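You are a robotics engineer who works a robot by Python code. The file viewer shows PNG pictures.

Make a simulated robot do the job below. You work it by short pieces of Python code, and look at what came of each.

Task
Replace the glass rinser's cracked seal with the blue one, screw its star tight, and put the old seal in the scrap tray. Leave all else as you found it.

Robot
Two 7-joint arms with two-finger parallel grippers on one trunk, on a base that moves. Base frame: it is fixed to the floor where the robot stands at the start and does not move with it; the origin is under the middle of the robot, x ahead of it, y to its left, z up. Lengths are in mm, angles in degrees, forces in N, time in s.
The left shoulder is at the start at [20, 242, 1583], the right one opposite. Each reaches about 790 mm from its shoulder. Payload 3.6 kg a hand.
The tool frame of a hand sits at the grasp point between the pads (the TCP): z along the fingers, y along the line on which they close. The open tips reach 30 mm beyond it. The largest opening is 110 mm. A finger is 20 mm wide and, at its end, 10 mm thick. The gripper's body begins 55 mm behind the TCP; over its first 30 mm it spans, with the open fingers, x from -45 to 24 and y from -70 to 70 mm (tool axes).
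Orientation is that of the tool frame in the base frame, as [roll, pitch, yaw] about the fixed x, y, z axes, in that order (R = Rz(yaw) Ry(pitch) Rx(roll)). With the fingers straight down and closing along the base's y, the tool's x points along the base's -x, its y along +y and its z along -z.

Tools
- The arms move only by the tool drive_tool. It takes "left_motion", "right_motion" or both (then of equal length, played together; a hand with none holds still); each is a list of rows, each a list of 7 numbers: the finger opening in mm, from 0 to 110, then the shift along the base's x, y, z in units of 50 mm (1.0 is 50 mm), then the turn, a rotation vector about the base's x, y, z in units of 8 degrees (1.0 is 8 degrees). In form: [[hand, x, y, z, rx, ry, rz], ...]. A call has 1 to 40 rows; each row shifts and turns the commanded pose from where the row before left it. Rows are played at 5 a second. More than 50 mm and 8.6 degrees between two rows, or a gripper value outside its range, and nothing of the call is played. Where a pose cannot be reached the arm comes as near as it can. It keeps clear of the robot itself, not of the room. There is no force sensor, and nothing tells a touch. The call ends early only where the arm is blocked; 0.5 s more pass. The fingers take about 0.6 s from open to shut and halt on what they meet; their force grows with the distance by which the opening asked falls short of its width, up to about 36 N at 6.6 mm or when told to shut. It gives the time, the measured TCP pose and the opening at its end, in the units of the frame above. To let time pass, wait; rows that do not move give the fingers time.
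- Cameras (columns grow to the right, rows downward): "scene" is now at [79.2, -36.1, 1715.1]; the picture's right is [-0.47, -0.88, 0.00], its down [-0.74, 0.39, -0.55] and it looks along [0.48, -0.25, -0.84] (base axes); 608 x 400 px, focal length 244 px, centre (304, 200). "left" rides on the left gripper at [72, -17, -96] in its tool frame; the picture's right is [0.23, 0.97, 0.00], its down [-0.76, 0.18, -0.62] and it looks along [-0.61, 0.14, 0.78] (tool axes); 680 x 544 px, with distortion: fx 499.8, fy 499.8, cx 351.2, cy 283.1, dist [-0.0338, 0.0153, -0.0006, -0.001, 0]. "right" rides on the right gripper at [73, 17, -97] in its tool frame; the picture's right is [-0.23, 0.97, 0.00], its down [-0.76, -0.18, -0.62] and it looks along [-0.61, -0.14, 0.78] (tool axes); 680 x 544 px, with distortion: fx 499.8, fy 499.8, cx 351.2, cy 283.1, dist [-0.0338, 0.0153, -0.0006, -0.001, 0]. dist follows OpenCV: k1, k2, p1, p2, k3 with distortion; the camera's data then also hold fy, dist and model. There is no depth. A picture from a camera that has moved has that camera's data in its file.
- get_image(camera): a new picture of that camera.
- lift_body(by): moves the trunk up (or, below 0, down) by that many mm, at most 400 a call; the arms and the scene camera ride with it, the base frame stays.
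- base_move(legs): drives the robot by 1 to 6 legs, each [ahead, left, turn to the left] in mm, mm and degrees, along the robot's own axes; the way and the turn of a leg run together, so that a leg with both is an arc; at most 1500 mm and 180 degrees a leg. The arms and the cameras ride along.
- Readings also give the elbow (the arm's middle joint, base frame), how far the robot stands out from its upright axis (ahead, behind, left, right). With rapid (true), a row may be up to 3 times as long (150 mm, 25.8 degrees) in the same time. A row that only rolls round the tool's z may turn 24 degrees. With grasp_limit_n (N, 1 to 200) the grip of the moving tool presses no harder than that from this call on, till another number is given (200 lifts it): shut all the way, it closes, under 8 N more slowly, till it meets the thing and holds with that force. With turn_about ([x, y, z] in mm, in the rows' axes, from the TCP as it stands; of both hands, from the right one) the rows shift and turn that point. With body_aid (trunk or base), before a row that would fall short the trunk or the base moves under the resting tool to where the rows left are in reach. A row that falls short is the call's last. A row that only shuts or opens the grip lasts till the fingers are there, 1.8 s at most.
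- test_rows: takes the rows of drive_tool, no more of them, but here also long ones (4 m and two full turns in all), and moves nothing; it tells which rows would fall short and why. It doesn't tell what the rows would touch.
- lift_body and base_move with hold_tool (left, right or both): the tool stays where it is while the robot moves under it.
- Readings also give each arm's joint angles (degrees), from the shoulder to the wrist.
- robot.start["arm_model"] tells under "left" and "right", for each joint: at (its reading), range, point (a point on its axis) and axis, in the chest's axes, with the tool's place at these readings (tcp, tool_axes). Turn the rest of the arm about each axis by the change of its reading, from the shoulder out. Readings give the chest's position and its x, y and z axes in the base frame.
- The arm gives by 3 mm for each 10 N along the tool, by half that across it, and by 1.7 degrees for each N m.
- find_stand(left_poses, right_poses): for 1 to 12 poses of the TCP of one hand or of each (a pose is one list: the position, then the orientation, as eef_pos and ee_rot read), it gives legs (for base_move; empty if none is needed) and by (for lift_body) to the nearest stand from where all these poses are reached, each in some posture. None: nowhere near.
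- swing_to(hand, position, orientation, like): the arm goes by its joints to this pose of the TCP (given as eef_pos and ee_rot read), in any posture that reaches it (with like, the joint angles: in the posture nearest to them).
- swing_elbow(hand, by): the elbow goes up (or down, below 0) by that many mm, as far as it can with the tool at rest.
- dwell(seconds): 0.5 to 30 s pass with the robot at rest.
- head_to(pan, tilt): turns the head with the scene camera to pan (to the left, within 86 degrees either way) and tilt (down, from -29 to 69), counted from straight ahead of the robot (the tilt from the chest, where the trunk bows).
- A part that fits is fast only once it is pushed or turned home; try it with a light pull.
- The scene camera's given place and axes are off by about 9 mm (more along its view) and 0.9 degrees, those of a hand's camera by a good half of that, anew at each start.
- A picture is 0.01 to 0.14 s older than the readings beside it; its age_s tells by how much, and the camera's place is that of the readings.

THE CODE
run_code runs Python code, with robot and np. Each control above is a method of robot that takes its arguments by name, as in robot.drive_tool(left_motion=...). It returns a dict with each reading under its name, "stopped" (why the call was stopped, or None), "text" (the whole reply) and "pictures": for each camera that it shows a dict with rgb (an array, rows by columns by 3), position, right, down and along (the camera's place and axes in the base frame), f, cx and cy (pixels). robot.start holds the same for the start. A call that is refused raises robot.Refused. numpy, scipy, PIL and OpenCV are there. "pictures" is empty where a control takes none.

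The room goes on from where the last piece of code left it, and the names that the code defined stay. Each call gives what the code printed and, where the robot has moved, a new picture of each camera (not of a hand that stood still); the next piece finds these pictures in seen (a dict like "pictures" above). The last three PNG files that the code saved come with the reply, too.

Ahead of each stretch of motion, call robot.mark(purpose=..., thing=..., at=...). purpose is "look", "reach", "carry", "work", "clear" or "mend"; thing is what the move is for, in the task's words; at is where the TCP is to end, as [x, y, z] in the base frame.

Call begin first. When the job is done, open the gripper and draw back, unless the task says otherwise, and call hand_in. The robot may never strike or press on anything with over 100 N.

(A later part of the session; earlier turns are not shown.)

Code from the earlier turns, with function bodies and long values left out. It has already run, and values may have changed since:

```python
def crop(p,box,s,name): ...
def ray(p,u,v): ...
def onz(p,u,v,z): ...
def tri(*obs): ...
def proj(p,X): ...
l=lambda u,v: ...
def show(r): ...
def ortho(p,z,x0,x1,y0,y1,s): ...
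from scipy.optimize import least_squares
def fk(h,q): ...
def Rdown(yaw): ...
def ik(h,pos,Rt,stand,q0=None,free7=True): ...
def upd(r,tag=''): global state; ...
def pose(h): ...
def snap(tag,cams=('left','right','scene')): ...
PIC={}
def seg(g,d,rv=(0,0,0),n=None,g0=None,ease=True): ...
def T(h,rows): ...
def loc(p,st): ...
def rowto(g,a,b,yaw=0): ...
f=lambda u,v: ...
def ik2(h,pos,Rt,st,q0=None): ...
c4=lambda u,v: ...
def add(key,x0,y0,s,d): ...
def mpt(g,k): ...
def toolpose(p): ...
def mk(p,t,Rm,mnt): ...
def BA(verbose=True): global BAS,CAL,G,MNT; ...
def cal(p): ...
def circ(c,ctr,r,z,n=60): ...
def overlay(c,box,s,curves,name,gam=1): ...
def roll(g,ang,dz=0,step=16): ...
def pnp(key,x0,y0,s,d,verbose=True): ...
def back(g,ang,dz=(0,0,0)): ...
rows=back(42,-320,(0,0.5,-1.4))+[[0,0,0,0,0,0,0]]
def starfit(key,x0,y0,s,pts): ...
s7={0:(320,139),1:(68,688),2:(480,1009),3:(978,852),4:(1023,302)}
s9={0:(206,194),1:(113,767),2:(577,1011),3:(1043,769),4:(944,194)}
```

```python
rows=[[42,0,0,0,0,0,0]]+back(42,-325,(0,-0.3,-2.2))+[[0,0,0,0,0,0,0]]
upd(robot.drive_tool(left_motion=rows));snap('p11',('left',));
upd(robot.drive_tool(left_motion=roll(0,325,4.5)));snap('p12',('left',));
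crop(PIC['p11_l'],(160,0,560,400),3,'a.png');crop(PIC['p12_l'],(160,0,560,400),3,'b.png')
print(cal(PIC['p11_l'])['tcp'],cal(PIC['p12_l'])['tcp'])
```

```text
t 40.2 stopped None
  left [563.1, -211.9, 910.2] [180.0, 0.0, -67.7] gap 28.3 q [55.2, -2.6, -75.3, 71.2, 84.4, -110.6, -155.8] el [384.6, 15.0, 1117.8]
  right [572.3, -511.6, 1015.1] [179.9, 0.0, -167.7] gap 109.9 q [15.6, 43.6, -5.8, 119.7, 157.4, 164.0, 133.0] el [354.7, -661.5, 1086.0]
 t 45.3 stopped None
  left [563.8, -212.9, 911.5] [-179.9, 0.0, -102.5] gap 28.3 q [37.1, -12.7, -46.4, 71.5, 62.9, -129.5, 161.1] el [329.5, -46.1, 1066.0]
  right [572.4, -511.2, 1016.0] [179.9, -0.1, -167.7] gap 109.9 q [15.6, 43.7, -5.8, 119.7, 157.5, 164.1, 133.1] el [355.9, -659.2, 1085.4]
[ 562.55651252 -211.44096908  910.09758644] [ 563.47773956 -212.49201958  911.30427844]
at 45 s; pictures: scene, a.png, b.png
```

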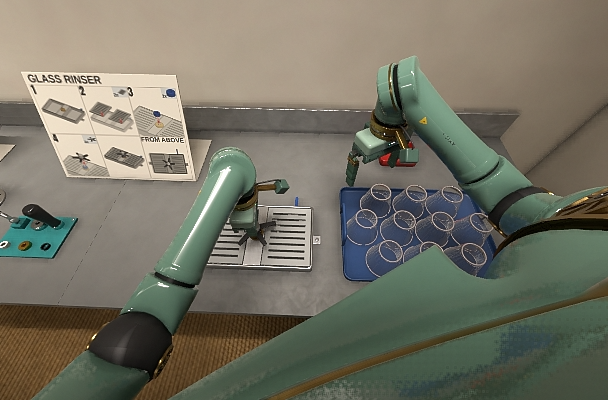

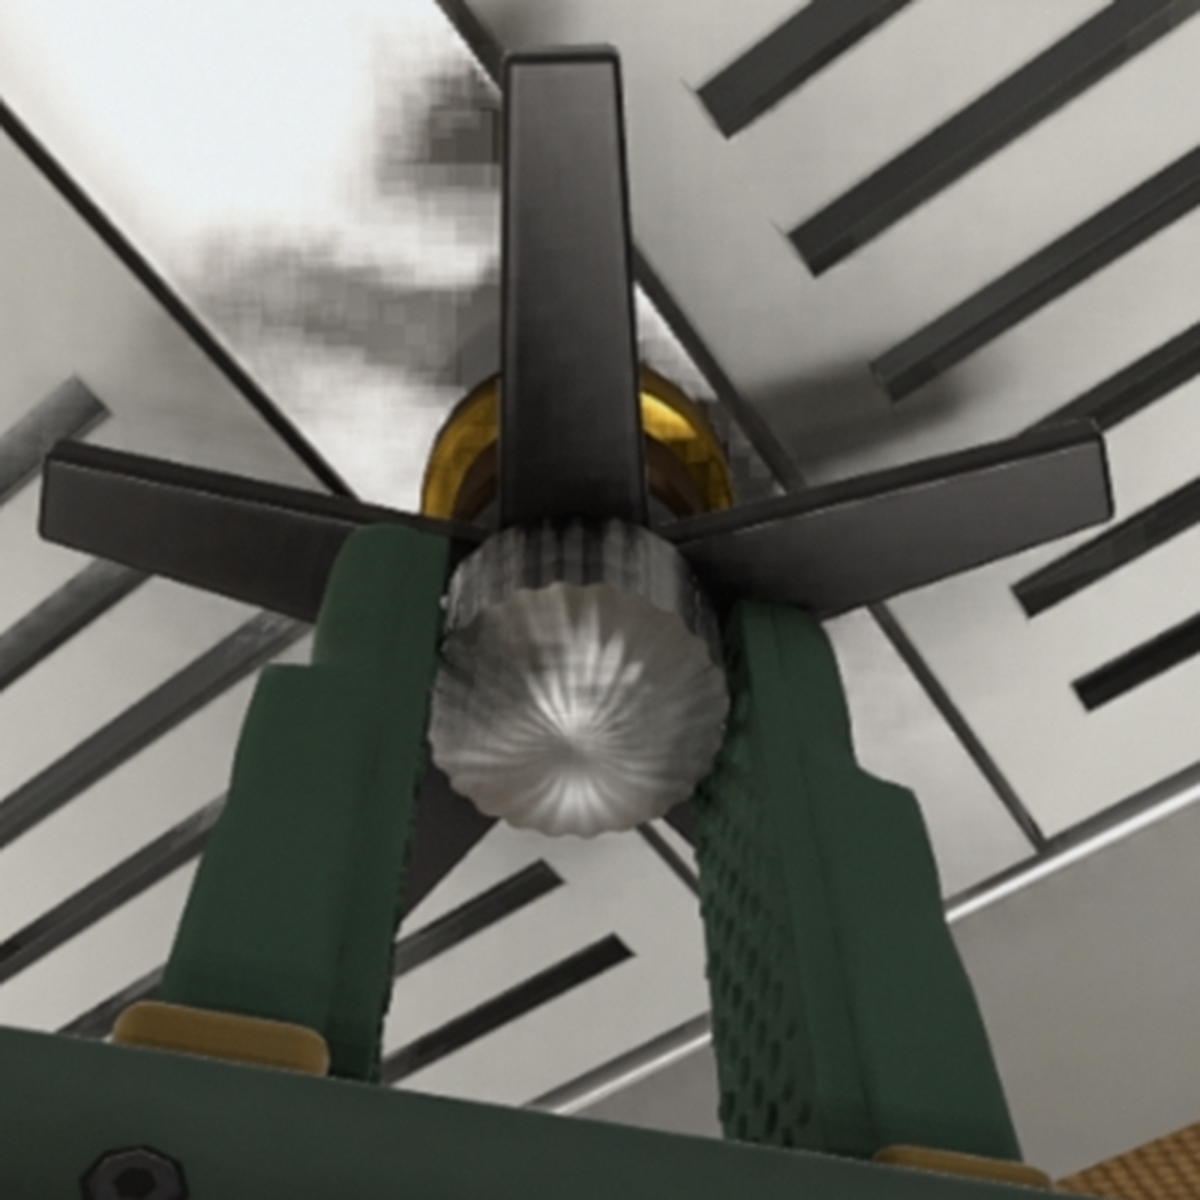

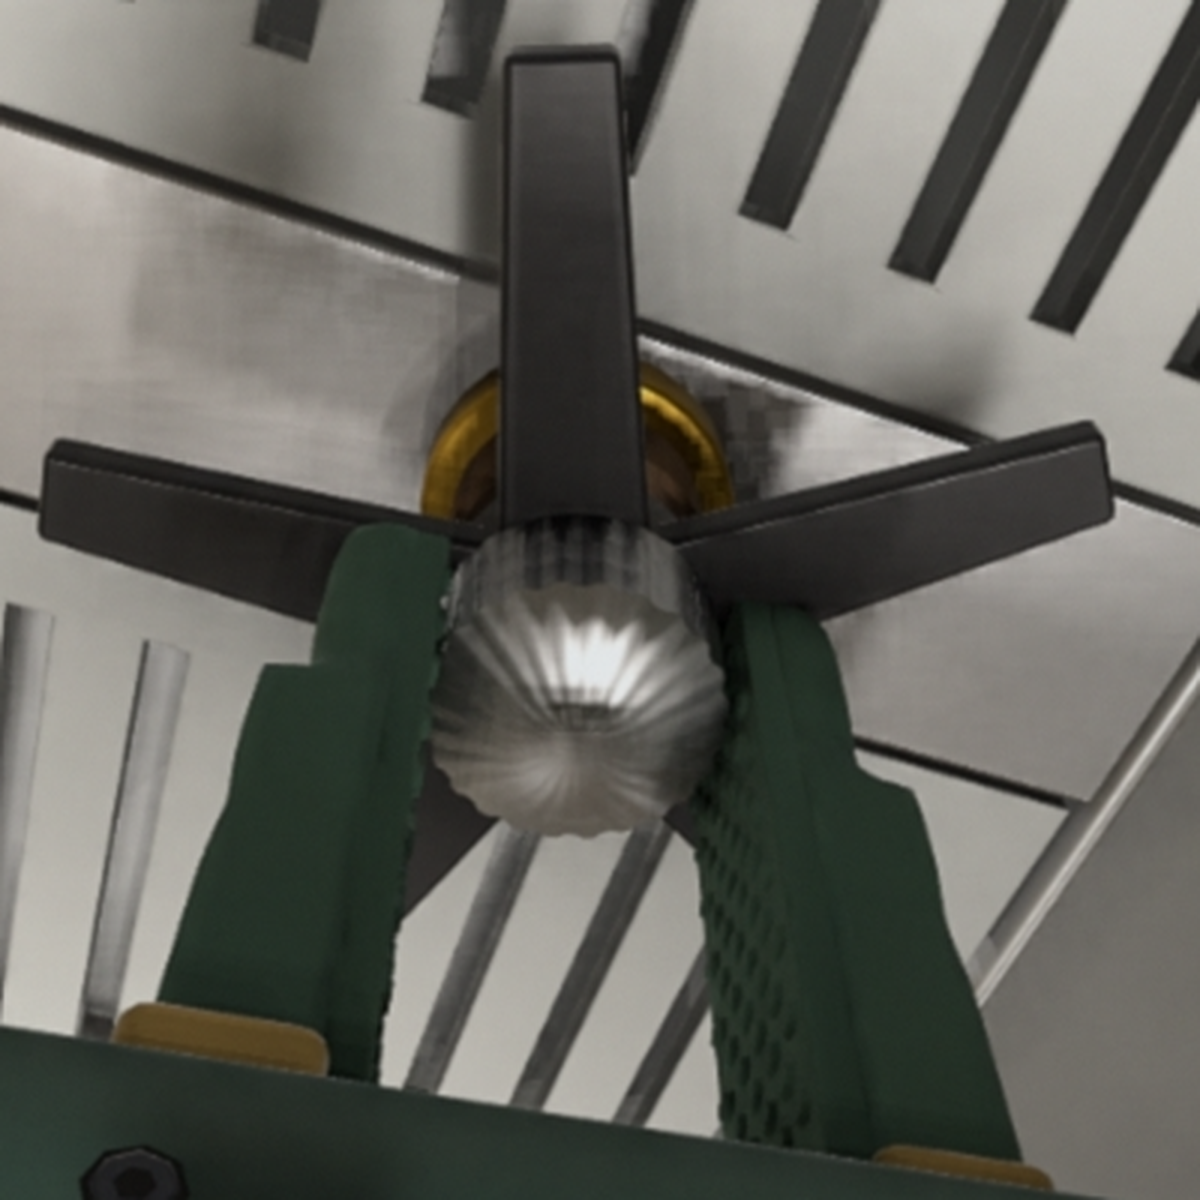

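```python
pnp('p11_l',160,0,3,dict(Ri6=(711,115),Ri5=(802,257),Ri4=(883,387),Ri2=(1020,603),Ri1=(1080,699),Li7=(93,394),Li2=(553,871),Li1=(625,944)))
pnp('p12_l',160,0,3,dict(Ri7=(279,52),Ri6=(446,110),Ri4=(763,222),Ri3=(911,276),Ri2=(1051,326),Li8=(31,609),Li7=(168,646)))
s11={0:(562,61),1:(45,499),4:(1107,478)}
for k in('p11_l','p12_l'): starfit(k,160,0,3,s11)
```

```text
p11_l tcp [ 563.06 -212.76  910.01] corr [ 0.5  -1.32 -0.09  0.04 -0.01 -0.  ] rms 0.7
p12_l tcp [ 562.93 -212.78  911.56] corr [-0.55 -0.29  0.26  0.04 -0.02 -0.19] rms 0.73
p11_l star [ 563.13 -213.14  878.14] ang 306.7 mod72 18.7 in tool [ 0.4   0.1  31.87] rms 0.12
p12_l star [ 562.82 -213.12  879.69] ang 271.6 mod72 55.6 in tool [ 0.4   0.09 31.87] rms 0.17
at 45 s; pictures: none, as the robot has not moved
```

```python
rows=[[42,0,0,0,0,0,0]]+back(42,-325,(0,0,-2.8))+[[0,0,0,0,0,0,0]]
upd(robot.drive_tool(left_motion=rows));snap('p13',('left',));
upd(robot.drive_tool(left_motion=roll(0,325,4.5)));snap('p14',('left',));
crop(PIC['p13_l'],(160,0,560,400),3,'a.png');crop(PIC['p14_l'],(160,0,560,400),3,'b.png')
print(cal(PIC['p13_l'])['tcp'],cal(PIC['p14_l'])['tcp'])
```

```text
t 50.0 stopped None
  left [563.5, -213.4, 912.6] [180.0, 0.2, -67.9] gap 28.2 q [55.2, -2.6, -74.9, 71.3, 84.8, -111.3, -155.7] el [383.9, 14.5, 1118.3]
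  right [571.6, -512.1, 1015.0] [179.9, 0.0, -167.7] gap 109.9 q [15.6, 43.6, -5.8, 119.7, 157.4, 164.0, 133.0] el [355.6, -664.0, 1084.3]
 t 54.9 stopped None
  left [563.4, -211.4, 914.4] [179.9, 0.1, -102.6] gap 28.2 q [37.0, -13.0, -45.9, 71.8, 63.1, -130.6, 161.7] el [330.5, -47.9, 1064.5]
  right [572.3, -512.3, 1014.6] [179.9, -0.1, -167.7] gap 109.9 q [15.7, 43.7, -5.8, 119.8, 157.5, 164.2, 133.1] el [355.5, -660.6, 1087.7]
[ 562.86052849 -212.79814485  912.60815147] [ 563.2746251  -211.49016691  913.67342694]
at 55 s; pictures: scene, a.png, b.png
```

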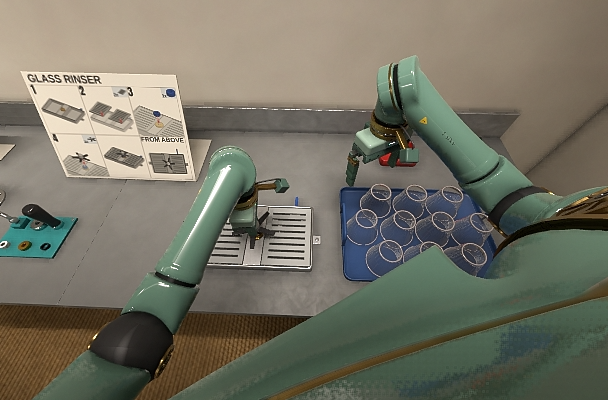

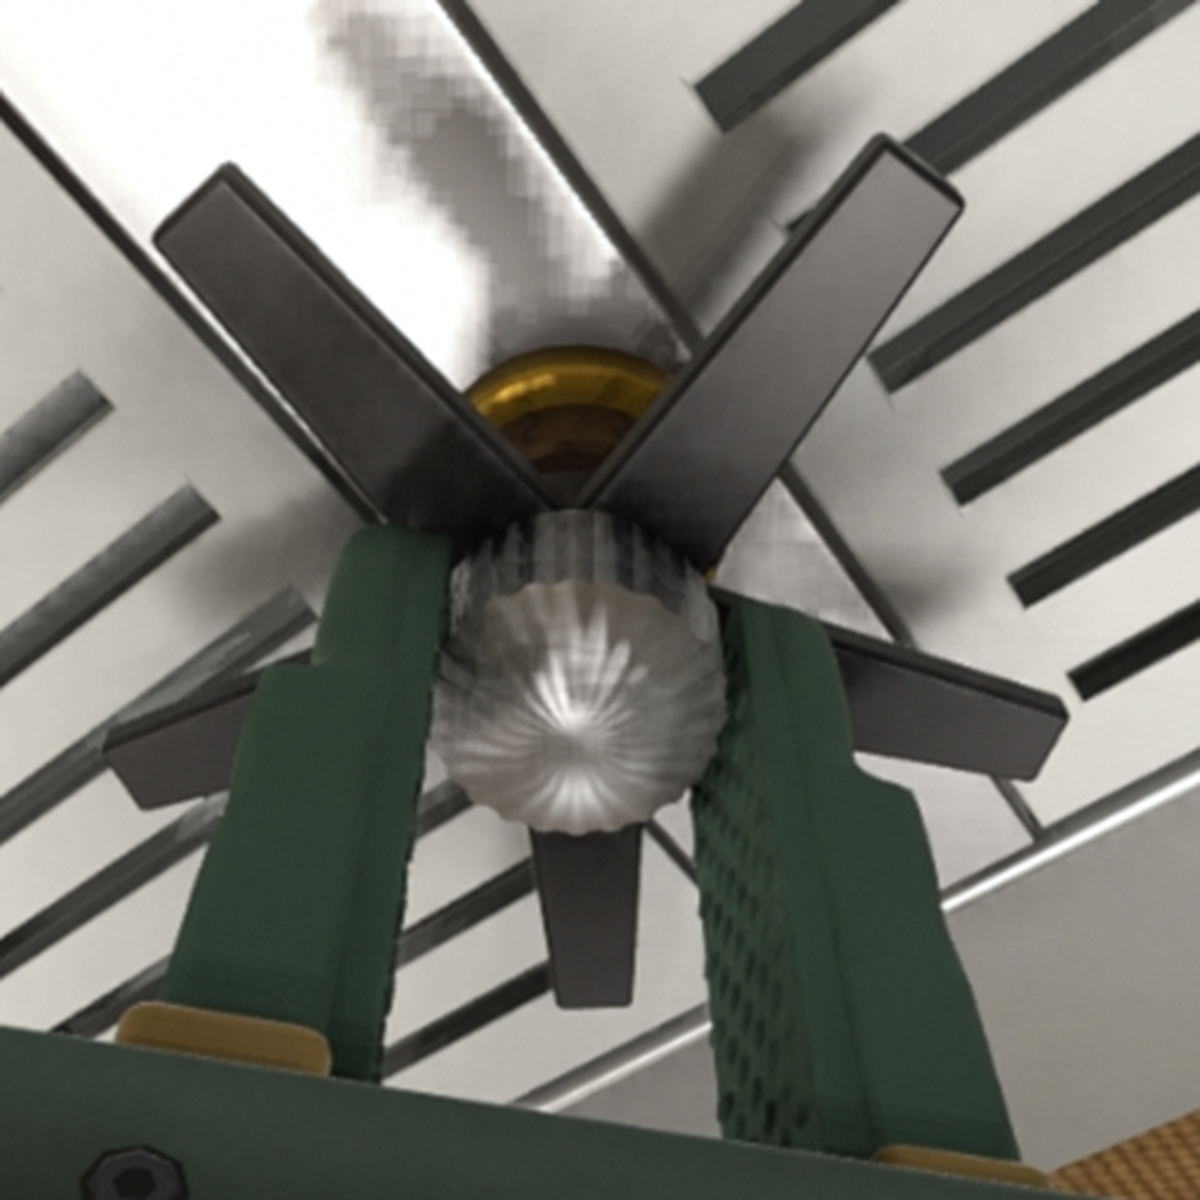

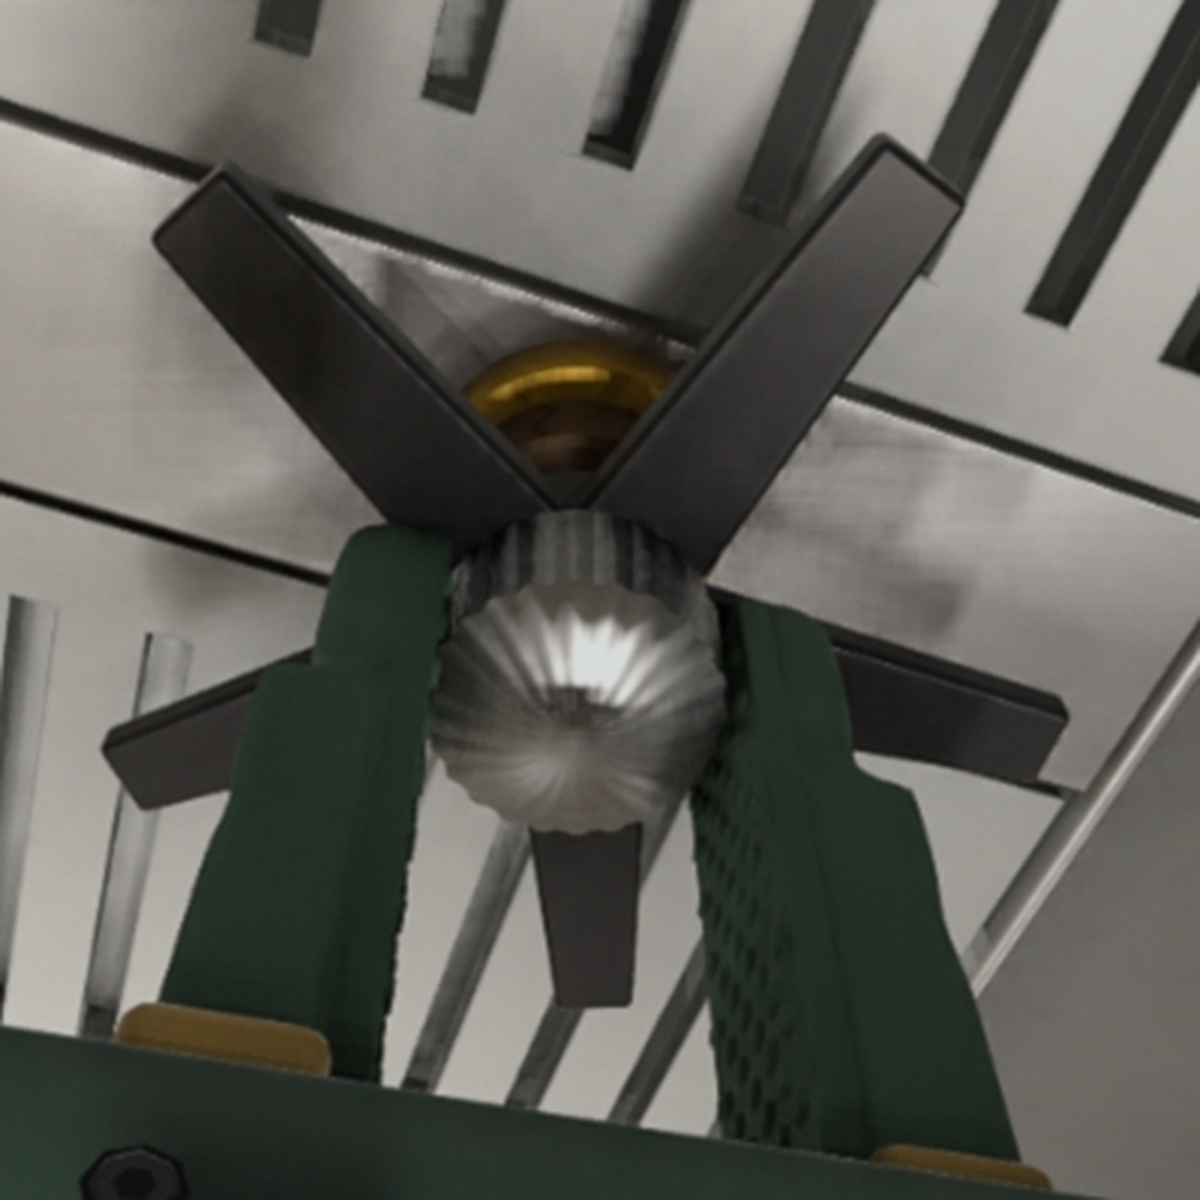

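```python
pnp('p13_l',160,0,3,dict(Ri6=(708,109),Ri4=(878,377),Ri3=(950,488),Ri2=(1015,592),Ri1=(1076,688),Li7=(97,388),Li6=(205,501)))
pnp('p14_l',160,0,3,dict(Ri7=(281,47),Ri6=(447,105),Ri5=(606,161),Ri4=(759,215),Ri2=(1046,318),Li8=(35,600),Li7=(171,638)))
s13={0:(188,209),1:(123,779),2:(594,1006),3:(1049,749),4:(923,178)}
for k in('p13_l','p14_l'): starfit(k,160,0,3,s13)
```

```text
p13_l tcp [ 563.11 -212.82  912.3 ] corr [ 0.25 -0.02 -0.31  0.   -0.03 -0.01] rms 0.56
p14_l tcp [ 563.02 -212.9   913.93] corr [-0.25 -1.41  0.26  0.02 -0.03 -0.22] rms 0.71
p13_l star [ 563.18 -212.95  879.29] ang 343.6 mod72 55.6 in tool [ 0.22 -0.07 33.01] rms 0.2
p14_l star [ 563.   -213.02  880.94] ang 308.6 mod72 20.6 in tool [ 0.23 -0.07 32.99] rms 0.2
at 55 s; pictures: none, as the robot has not moved
```

```python
rows=[[42,0,0,0,0,0,0]]+back(42,-325,(0,0,-3.3))+[[0,0,0,0,0,0,0]]
upd(robot.drive_tool(left_motion=rows));snap('p15',('left',));
upd(robot.drive_tool(left_motion=roll(0,325,4.5)));snap('p16',('left',));
crop(PIC['p15_l'],(160,0,560,400),3,'a.png');crop(PIC['p16_l'],(160,0,560,400),3,'b.png')
print(cal(PIC['p15_l'])['tcp'],cal(PIC['p16_l'])['tcp'])
```

```text
t 59.7 stopped None
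  left [562.8, -211.8, 912.6] [-179.9, 0.2, -67.9] gap 28.1 q [55.2, -2.6, -74.8, 71.5, 84.7, -111.7, -155.4] el [382.9, 13.1, 1114.9]
  right [571.1, -511.9, 1016.2] [-180.0, 0.0, -167.7] gap 109.9 q [15.6, 43.7, -5.8, 119.7, 157.5, 164.1, 133.1] el [355.5, -660.6, 1087.7]
 t 65.3 stopped None
  left [563.1, -213.6, 917.3] [180.0, -0.1, -102.7] gap 28.1 q [36.6, -13.5, -44.9, 72.2, 63.0, -131.7, 161.5] el [328.0, -50.5, 1062.2]
  right [571.2, -512.2, 1016.0] [179.9, 0.0, -167.7] gap 109.9 q [15.7, 43.7, -5.8, 119.8, 157.5, 164.1, 133.1] el [355.5, -660.6, 1087.7]
[ 561.82652806 -211.93304938  911.97869098] [ 562.66254258 -212.07924815  917.28679923]
at 65 s; pictures: scene, left, a.png, b.png
```

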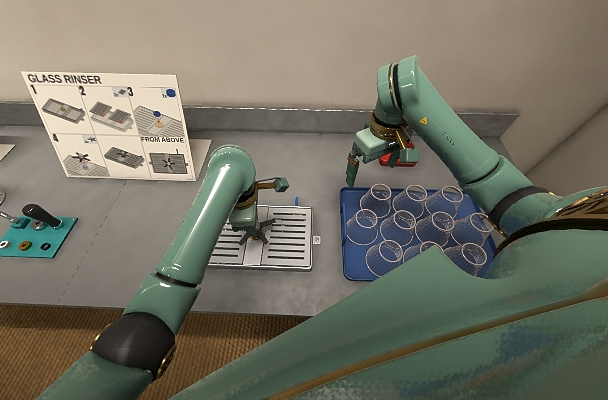

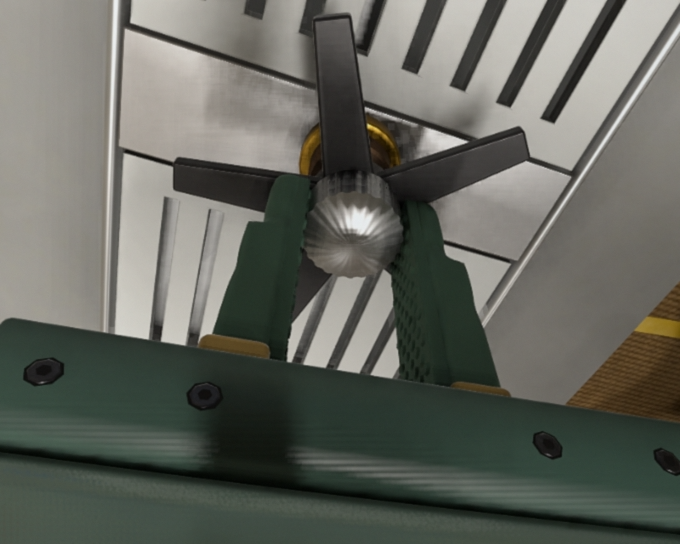

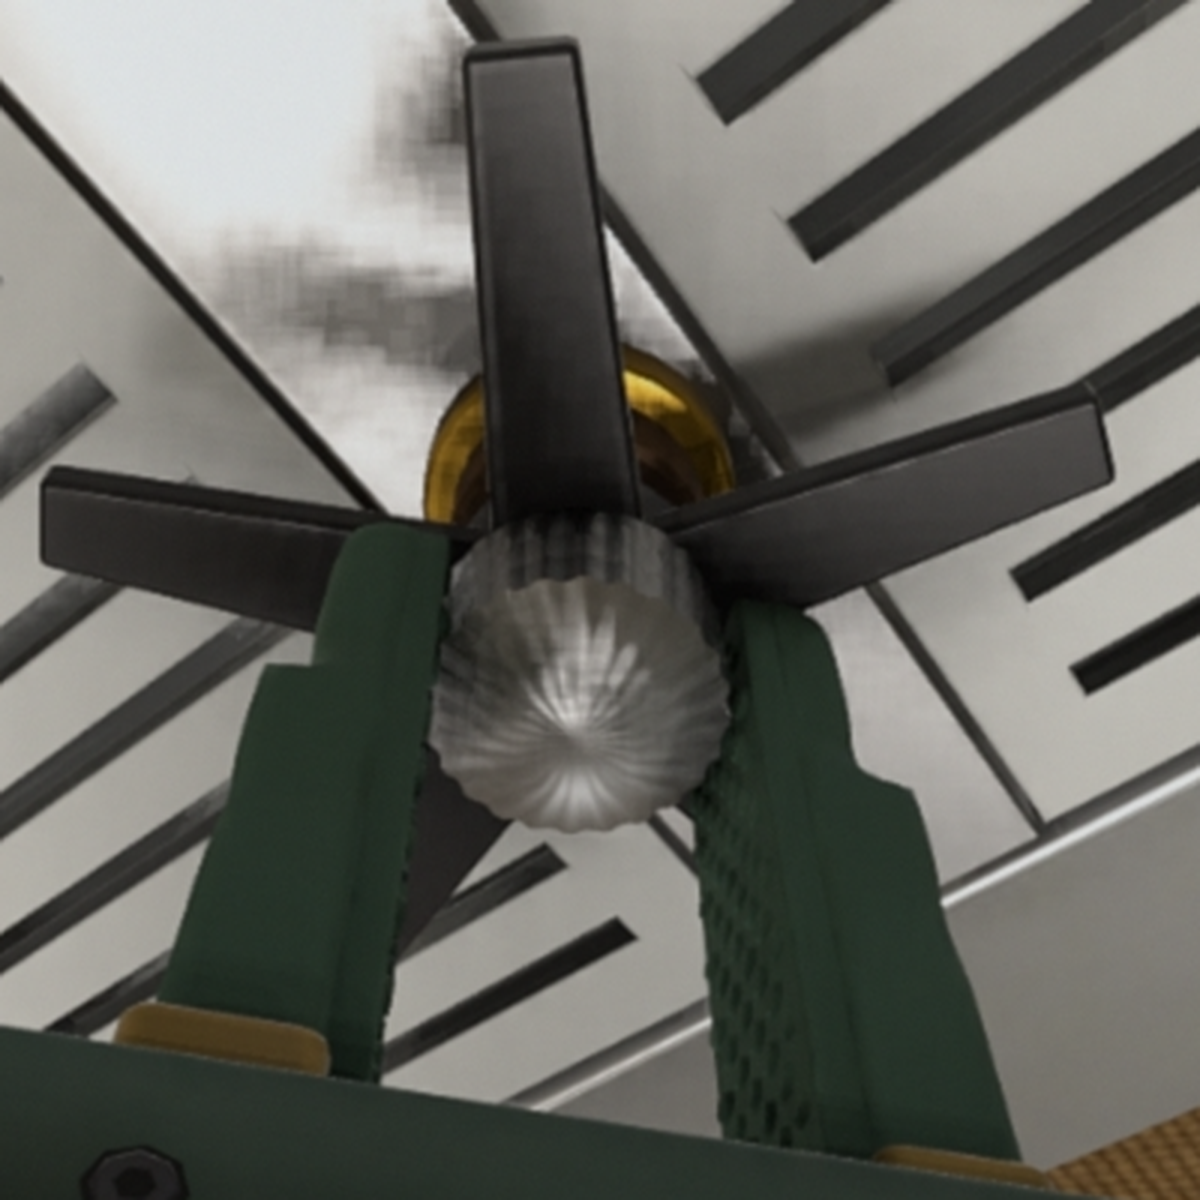

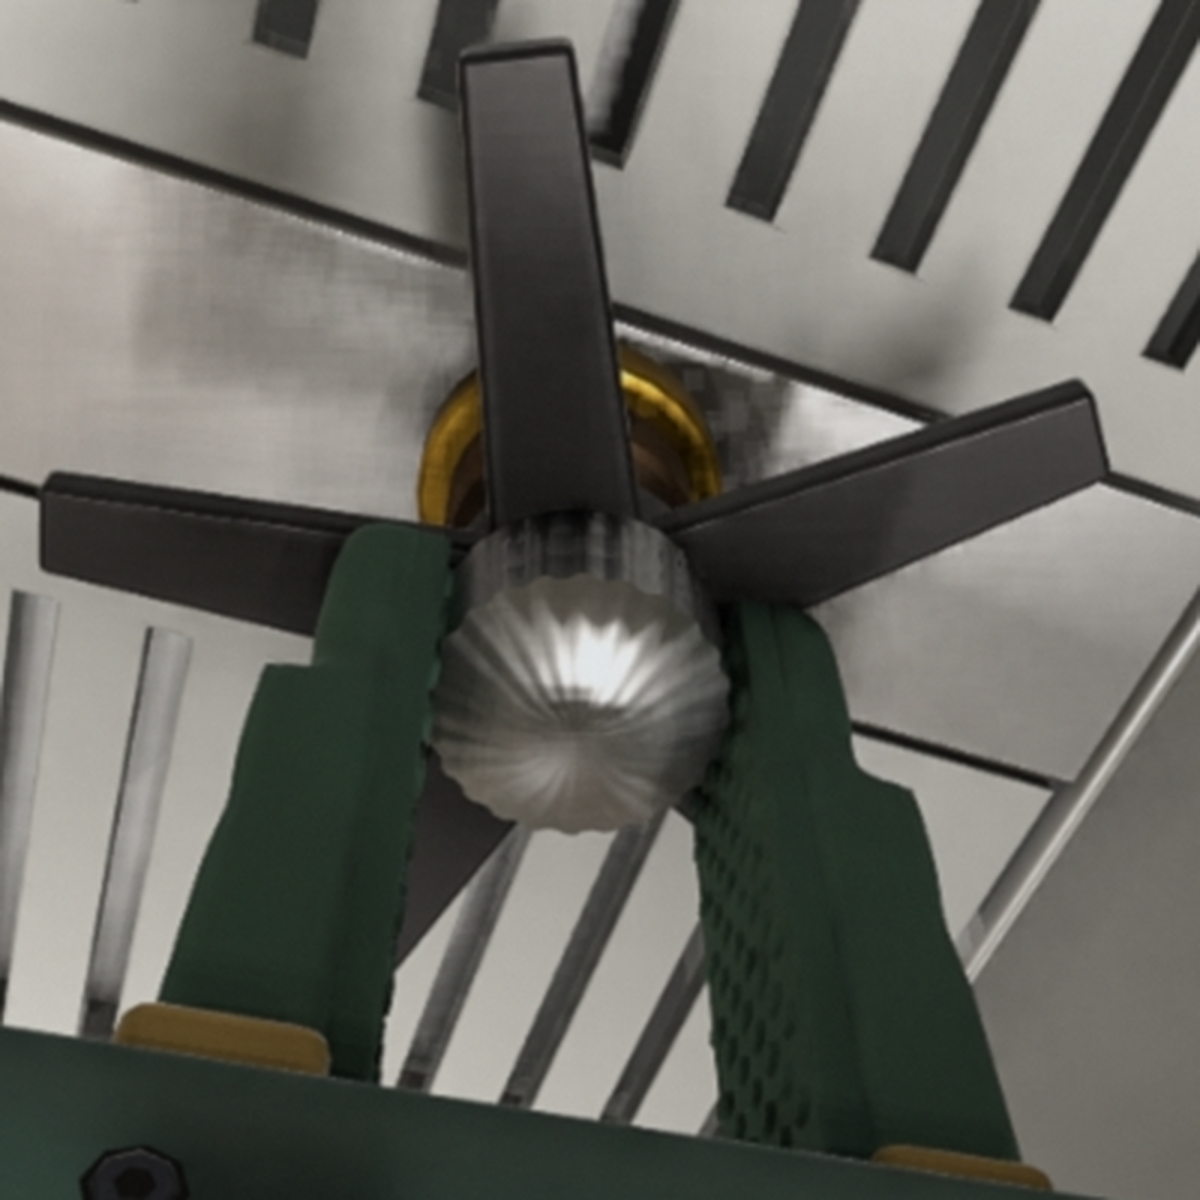

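```python
pnp('p15_l',160,0,3,dict(Ri6=(711,102),Ri5=(802,242),Ri4=(883,371),Ri2=(1019,586),Ri1=(1080,682),Li7=(101,381),Li2=(557,855),Li1=(627,928)))
pnp('p16_l',160,0,3,dict(Ri7=(278,50),Ri4=(748,214),Ri3=(892,266),Ri2=(1030,315),Ri1=(1163,363),Li8=(36,594),Li7=(171,632)))
starfit('p15_l',160,0,3,{0:(521,57),1:(43,525),4:(1105,441)});starfit('p16_l',160,0,3,{0:(516,58),1:(43,531),4:(1100,435)});
```

```text
p15_l tcp [ 562.94 -212.22  912.73] corr [ 1.12 -0.28  0.75  0.03 -0.02  0.  ] rms 0.69
p16_l tcp [ 562.1  -213.36  916.99] corr [-0.56 -1.28 -0.3   0.03 -0.04 -0.09] rms 0.55
p15_l star [ 563.22 -213.05  880.97] ang 310.1 mod72 22.1 in tool [ 1.01  0.1  31.75] rms 0.19
p16_l star [ 561.84 -214.17  884.84] ang 275.7 mod72 59.7 in tool [ 0.81  0.08 32.15] rms 0.46
at 65 s; pictures: none, as the robot has not moved
```

```python
robot.mark(purpose='carry',thing='star of the glass rinser',at=[562,-213,962])
upd(robot.drive_tool(left_motion=[[0,0,0,z/50,0,0,0] for z in(3,6,10,14,12)]));o=snap('p17')
crop(o['scene'],(210,180,310,270),10,'a.png');crop(o['left'],(220,0,480,260),4,'b.png')
```

```text
t 68.3 stopped None
  left [559.1, -213.0, 960.8] [180.0, -0.1, -102.7] gap 28.3 q [92.9, -5.0, -118.6, 78.1, 116.1, -72.8, 167.0] el [444.2, 17.4, 1285.8]
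  right [571.3, -512.1, 1016.0] [179.9, 0.0, -167.7] gap 109.9 q [15.6, 43.7, -5.8, 119.7, 157.4, 164.1, 133.0] el [355.5, -660.6, 1087.7]
at 68 s; pictures: scene, left, a.png, b.png
```

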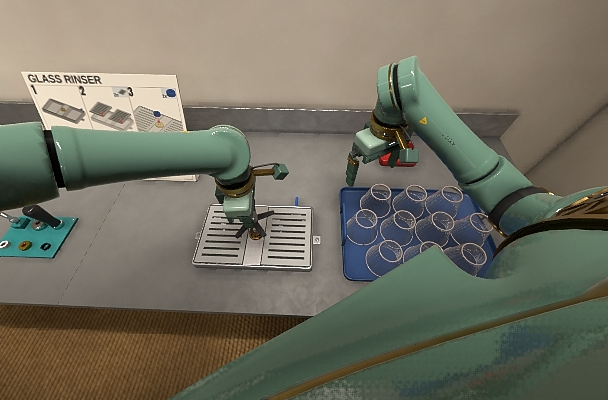

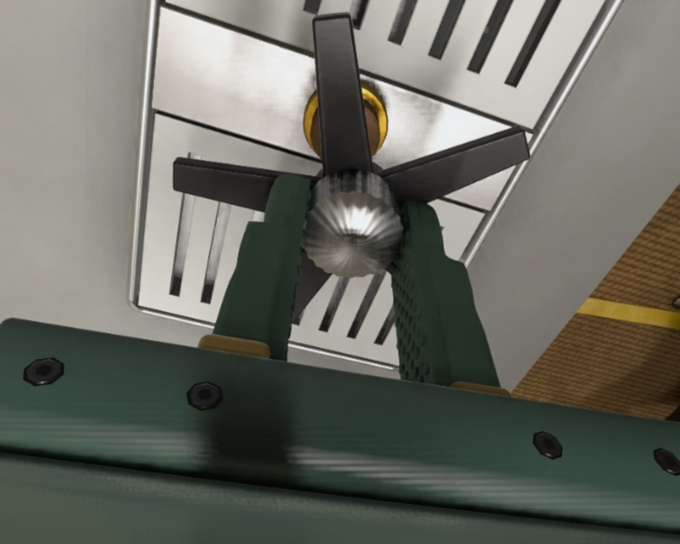

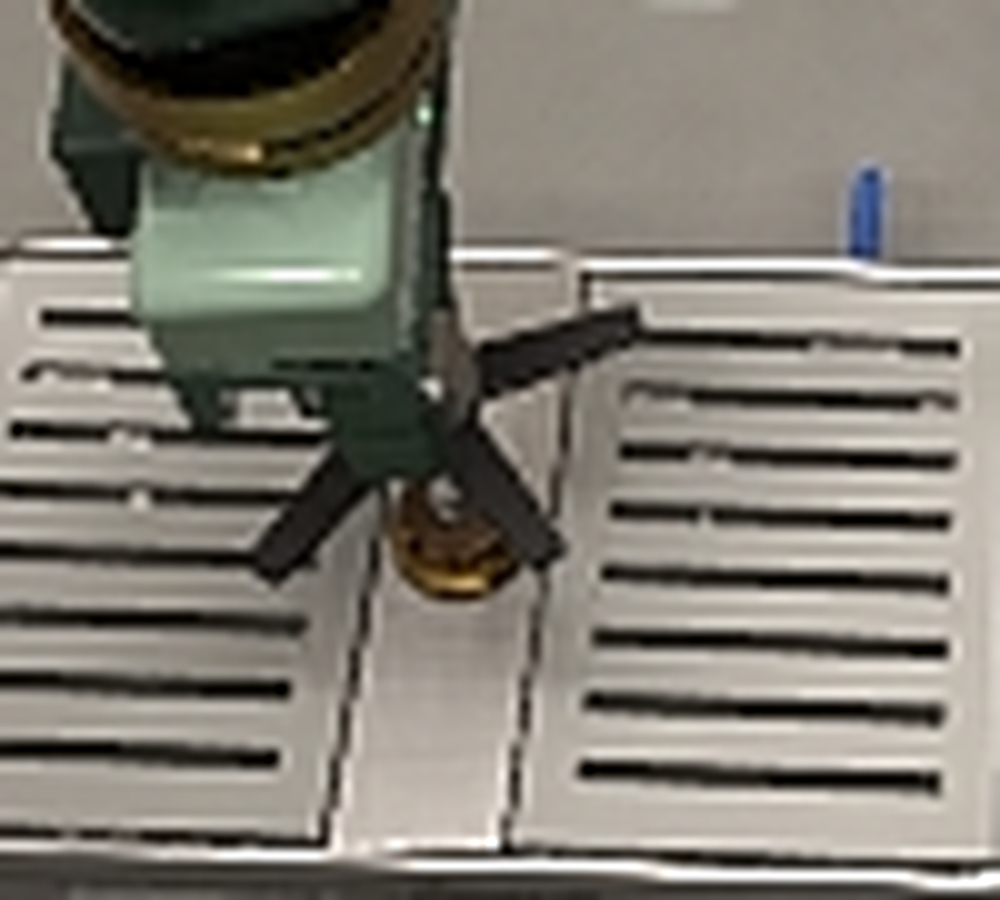

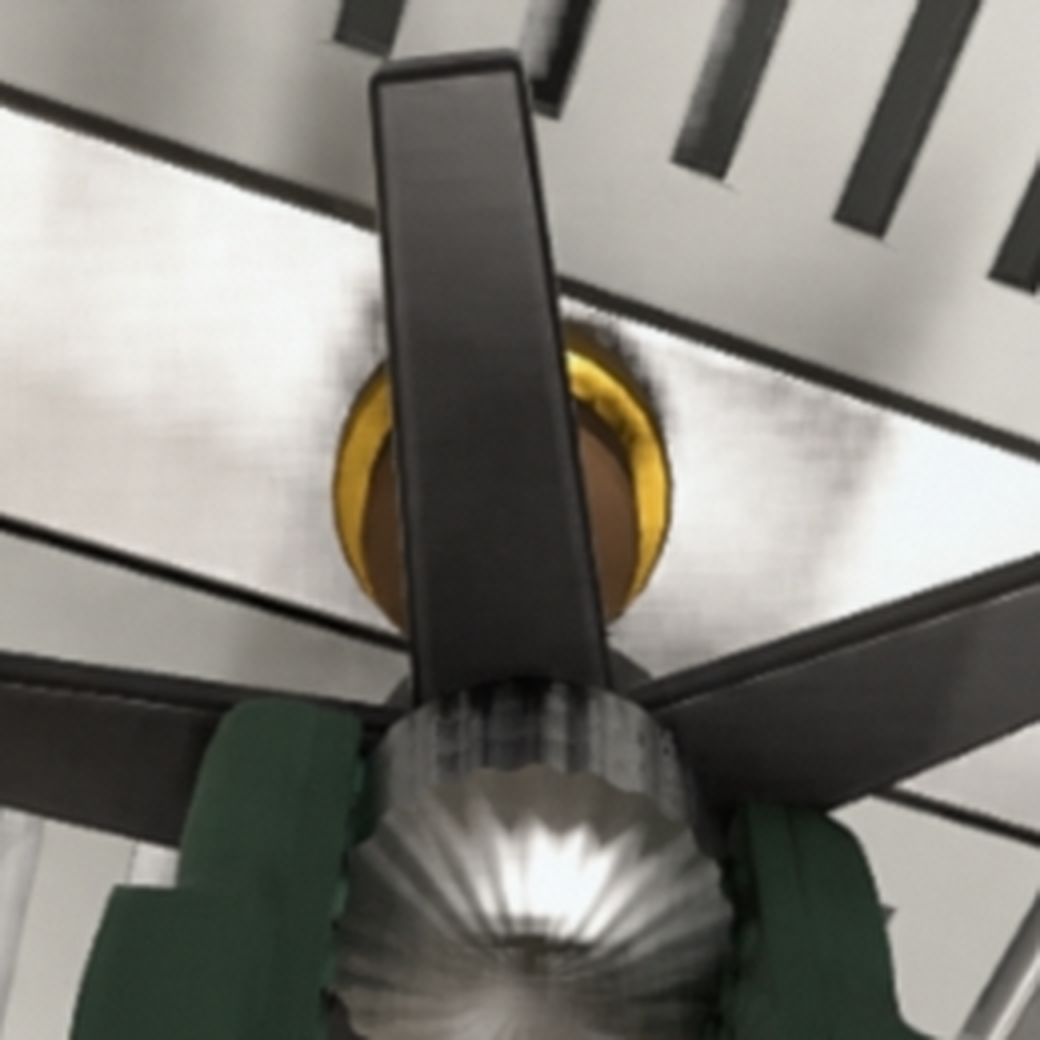

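```python
pl=cal(PIC['p17_l'])['tcp'];pr=np.array([571.8,-512.0,1015.3])
lrows=seg(0,np.array([585,50,985])-pl,n=10)+[[0,0,0,0,0,0,0]]*2
rrows=[[105,0,0,0,0,0,0]]+seg(52,np.array([560,-222,950])-pr,[0,0,14],n=11,g0=105)
print(robot.test_rows(left_motion=lrows+[[0,0,0,0,0,0,0]],right_motion=rrows+[[50,0,0.1,-65/50,0,0,0]])['text'])
robot.mark(purpose='reach',thing='cracked seal',at=[563,-213,884])
upd(robot.drive_tool(left_motion=lrows,right_motion=rrows));o=snap('p18')
crop(o['right'],(200,0,500,300),4,'a.png')
```

```text
every row is in reach
 t 71.3 stopped None
  left [588.1, 49.5, 987.2] [180.0, -0.1, -102.7] gap 28.3 q [96.8, 31.5, -118.6, 87.1, 115.6, -74.6, 139.4] el [373.9, 199.4, 1305.2]
  right [558.8, -222.7, 948.7] [179.9, -0.3, -153.6] gap 52.1 q [32.7, 5.9, -40.1, 97.5, 138.9, 155.0, 145.7] el [403.7, -444.6, 1039.5]
at 71 s; pictures: scene, right, left, a.png
```

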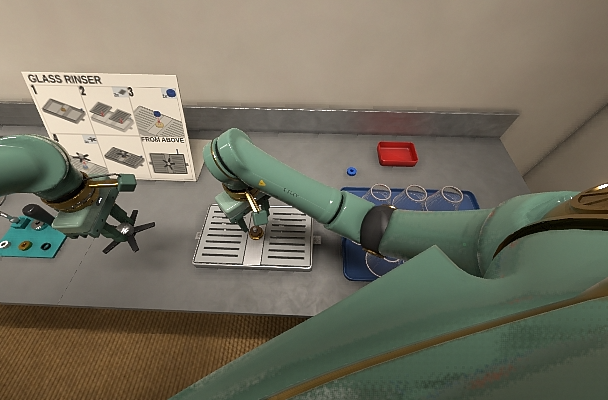

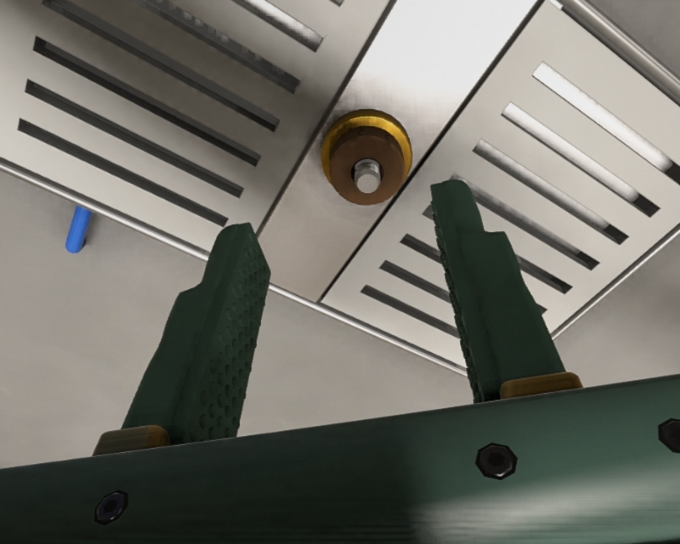

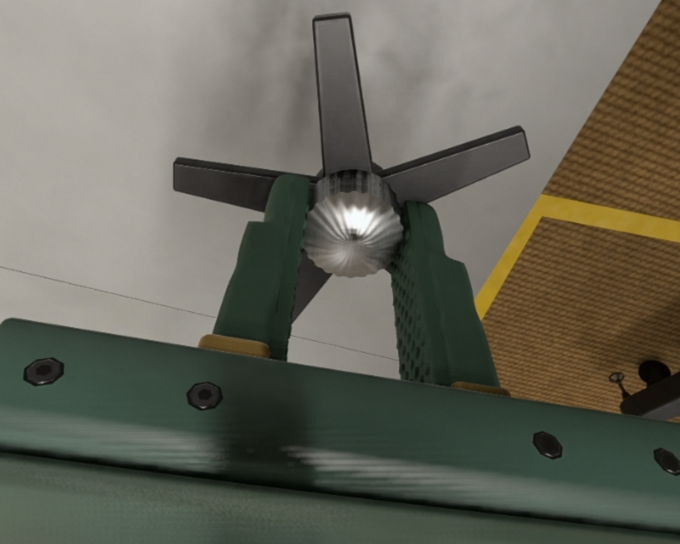

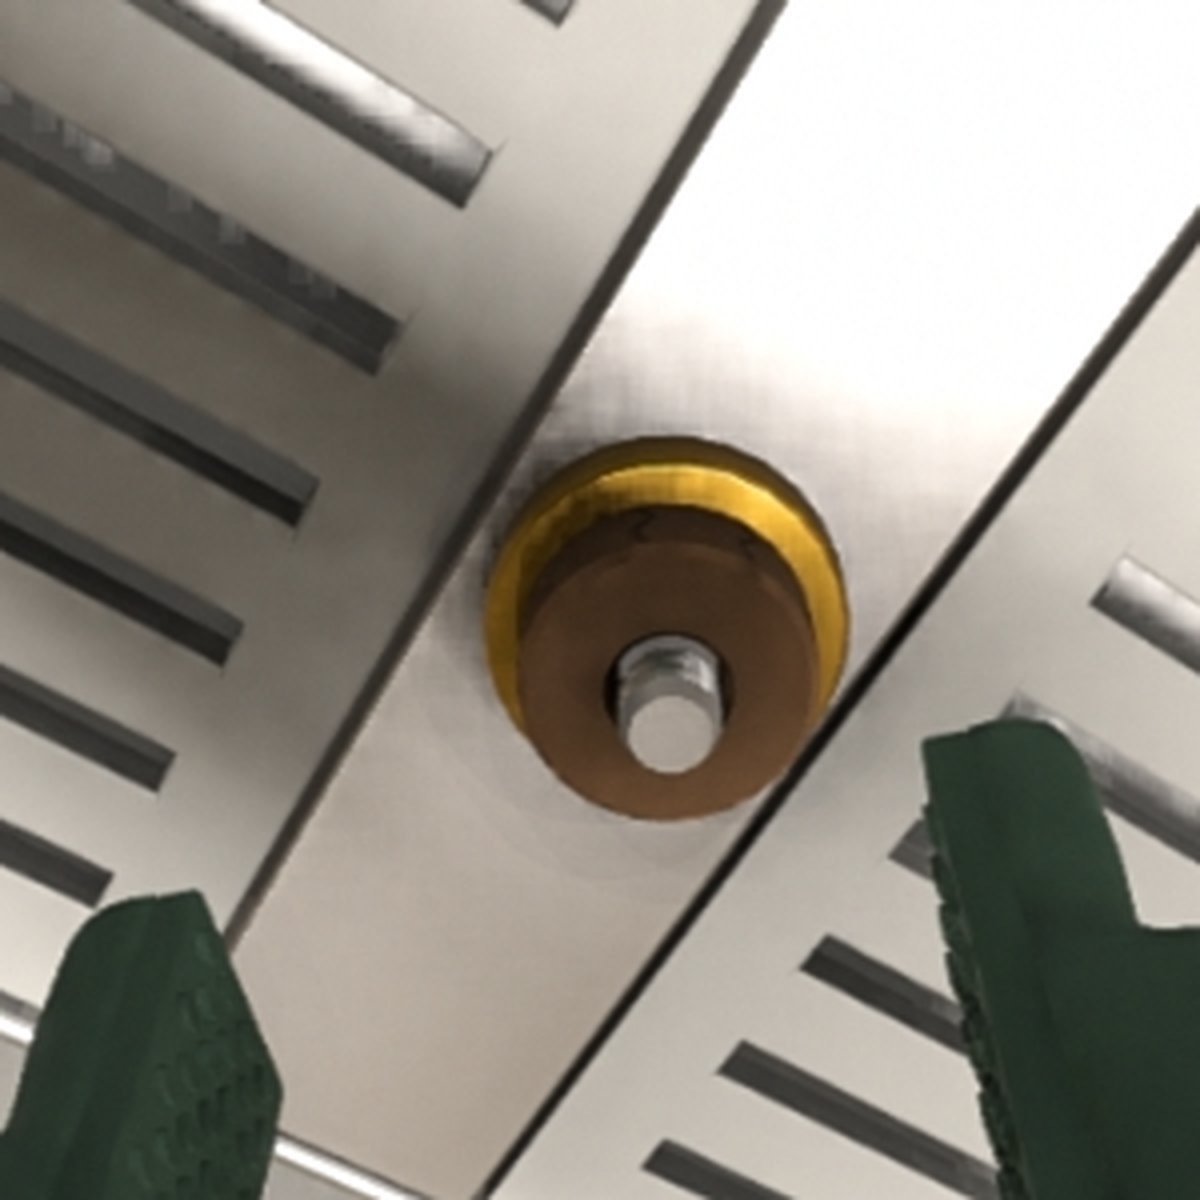

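```python
add('p18_r',200,0,4,dict(Ri2=(566,11),Ri3=(477,179),Ri4=(388,347),Ri5=(307,504),Ri6=(233,646),Ri7=(166,773),Ri8=(104,890),Li3=(1108,579),Li6=(813,952),Li7=(731,1057),Li8=(653,1154),Fpm=(199,890),Fmm=(284,1096),Fpp=(922,741)))
oldCAL=dict(CAL);BA();CAL={**oldCAL,**CAL}
c=CAL['p18_r'];ct=(G['cx'],G['cy'])
def fitcirc(c,x0,y0,s,pts,ctr=None,r=None,z=None,init=(563,-213,15,860)):
    uv=[(x0+u/s-.5,y0+v/s-.5) for u,v in pts]
    def full(x):
        x=np.array(x,float)
        if ctr is not None: x[:2]=ctr
        if r is not None: x[2]=r
        if z is not None: x[3]=z
        return x
    def f(x):
        y=full(x);return np.r_[[np.linalg.norm(onz(c,u,v,y[3])[:2]-y[:2])-y[2] for u,v in uv],1e-4*(x-init)]
    s_=least_squares(f,np.array(init,float));return full(s_.x).round(2),np.abs(s_.fun).max().round(2)
print('seal top',fitcirc(c,200,0,4,[(517,680),(670,820),(820,680),(670,542),(560,780),(780,778)],ctr=ct))
print('seal bottom',fitcirc(c,200,0,4,[(668,503),(570,536),(770,540)],ctr=ct,r=15))
print('flange top',fitcirc(c,200,0,4,[(668,463),(484,630),(848,630),(545,508),(795,512)],ctr=ct))
print('flange bottom',fitcirc(c,200,0,4,[(668,434),(560,468),(780,470)],ctr=ct,r=19))
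print('stud top',fitcirc(c,200,0,4,[(670,693),(628,733),(670,774),(712,733)],ctr=ct))
print('hole',fitcirc(c,200,0,4,[(604,685),(735,685),(670,628)],ctr=ct))
overlay(c,(310,95,425,215),10,[([proj(c,[*ct,z]) for z in range(845,880,5)],(255,0,0))],'a.png',.7)
overlay(c,(0,0,680,400),2,[([proj(c,mpt(G,a+str(i))) for a in('Ri','Ro','Li','Lo') for i in range(1,9)],(255,0,0))],'b.png')
```

```text
rms 0.75 max 8.4
{'cx': (563.3, 0.5), 'cy': (-212.6, 0.4), 'psi': (-18.1, 0.1), 'zg': (844.8, 0.8), 'pitch': (17.9, 0.1), 'n0': (0.0, 0.1), 't0': (0.0, 0.1), 'ti': (37.5, 0.1), 'to': (128.6, 0.4), 'rs': (54.8, 0.2), 'zs': (874.7, 0.7), 'a0': (180.0, 0.1), 'za': (893.0, 0.8), 'w': (9.5, 0.1)}
{'left': array([ 6.15, -0.27, -8.03,  0.31, -0.07,  0.11]), 'right': array([ 4.57,  2.56,  1.81, -0.04,  0.16,  0.15])} [0.3  0.34 0.34 0.09 0.09 0.11 0.34 0.4  0.38 0.13 0.13 0.11] [-0.25 -0.76 -0.17  0.1 ]
p5_l [ 0.63  0.8  -0.14 -0.05  0.    0.01] [ 544.  -201.2  985.9]
p4_l [-0.54 -0.41 -0.17  0.01  0.02 -0.  ] [ 479.2 -165.2 1018. ]
p4_r [-0. -0.  0.  0. -0.  0.] [ 572.2 -513.1 1013.8]
p0_r [ 0.06  0.05  0.15  0.01 -0.02  0.01] [ 263.6 -315.9 1109.4]
p2_r [-0.06  0.67 -0.14  0.    0.01  0.05] [ 363.1 -354.3 1015.2]
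p0_l [ 0.   -0.78 -0.04 -0.02 -0.   -0.05] [ 348.     5.  1117.4]
p6_l [ 0.64 -0.23  0.23 -0.01 -0.05  0.04] [ 564.4 -214.7  935.2]
p18_r [-0.72 -0.05  0.12 -0.02  0.01 -0.06] [ 558.  -222.   948.8]
seal top (array([ 563.3 , -212.61,   14.85,  863.08]), np.float64(0.17))
seal bottom (array([ 563.3 , -212.61,   15.  ,  853.35]), np.float64(0.17))
flange top (array([ 563.3 , -212.61,   18.57,  852.58]), np.float64(0.17))
flange bottom (array([ 563.3 , -212.61,   19.  ,  845.51]), np.float64(0.04))
stud top (array([ 563.3 , -212.61,    4.08,  872.94]), np.float64(0.38))
hole (array([ 563.3 , -212.61,    6.42,  863.47]), np.float64(0.07))
at 71 s; pictures: a.png, b.png
```

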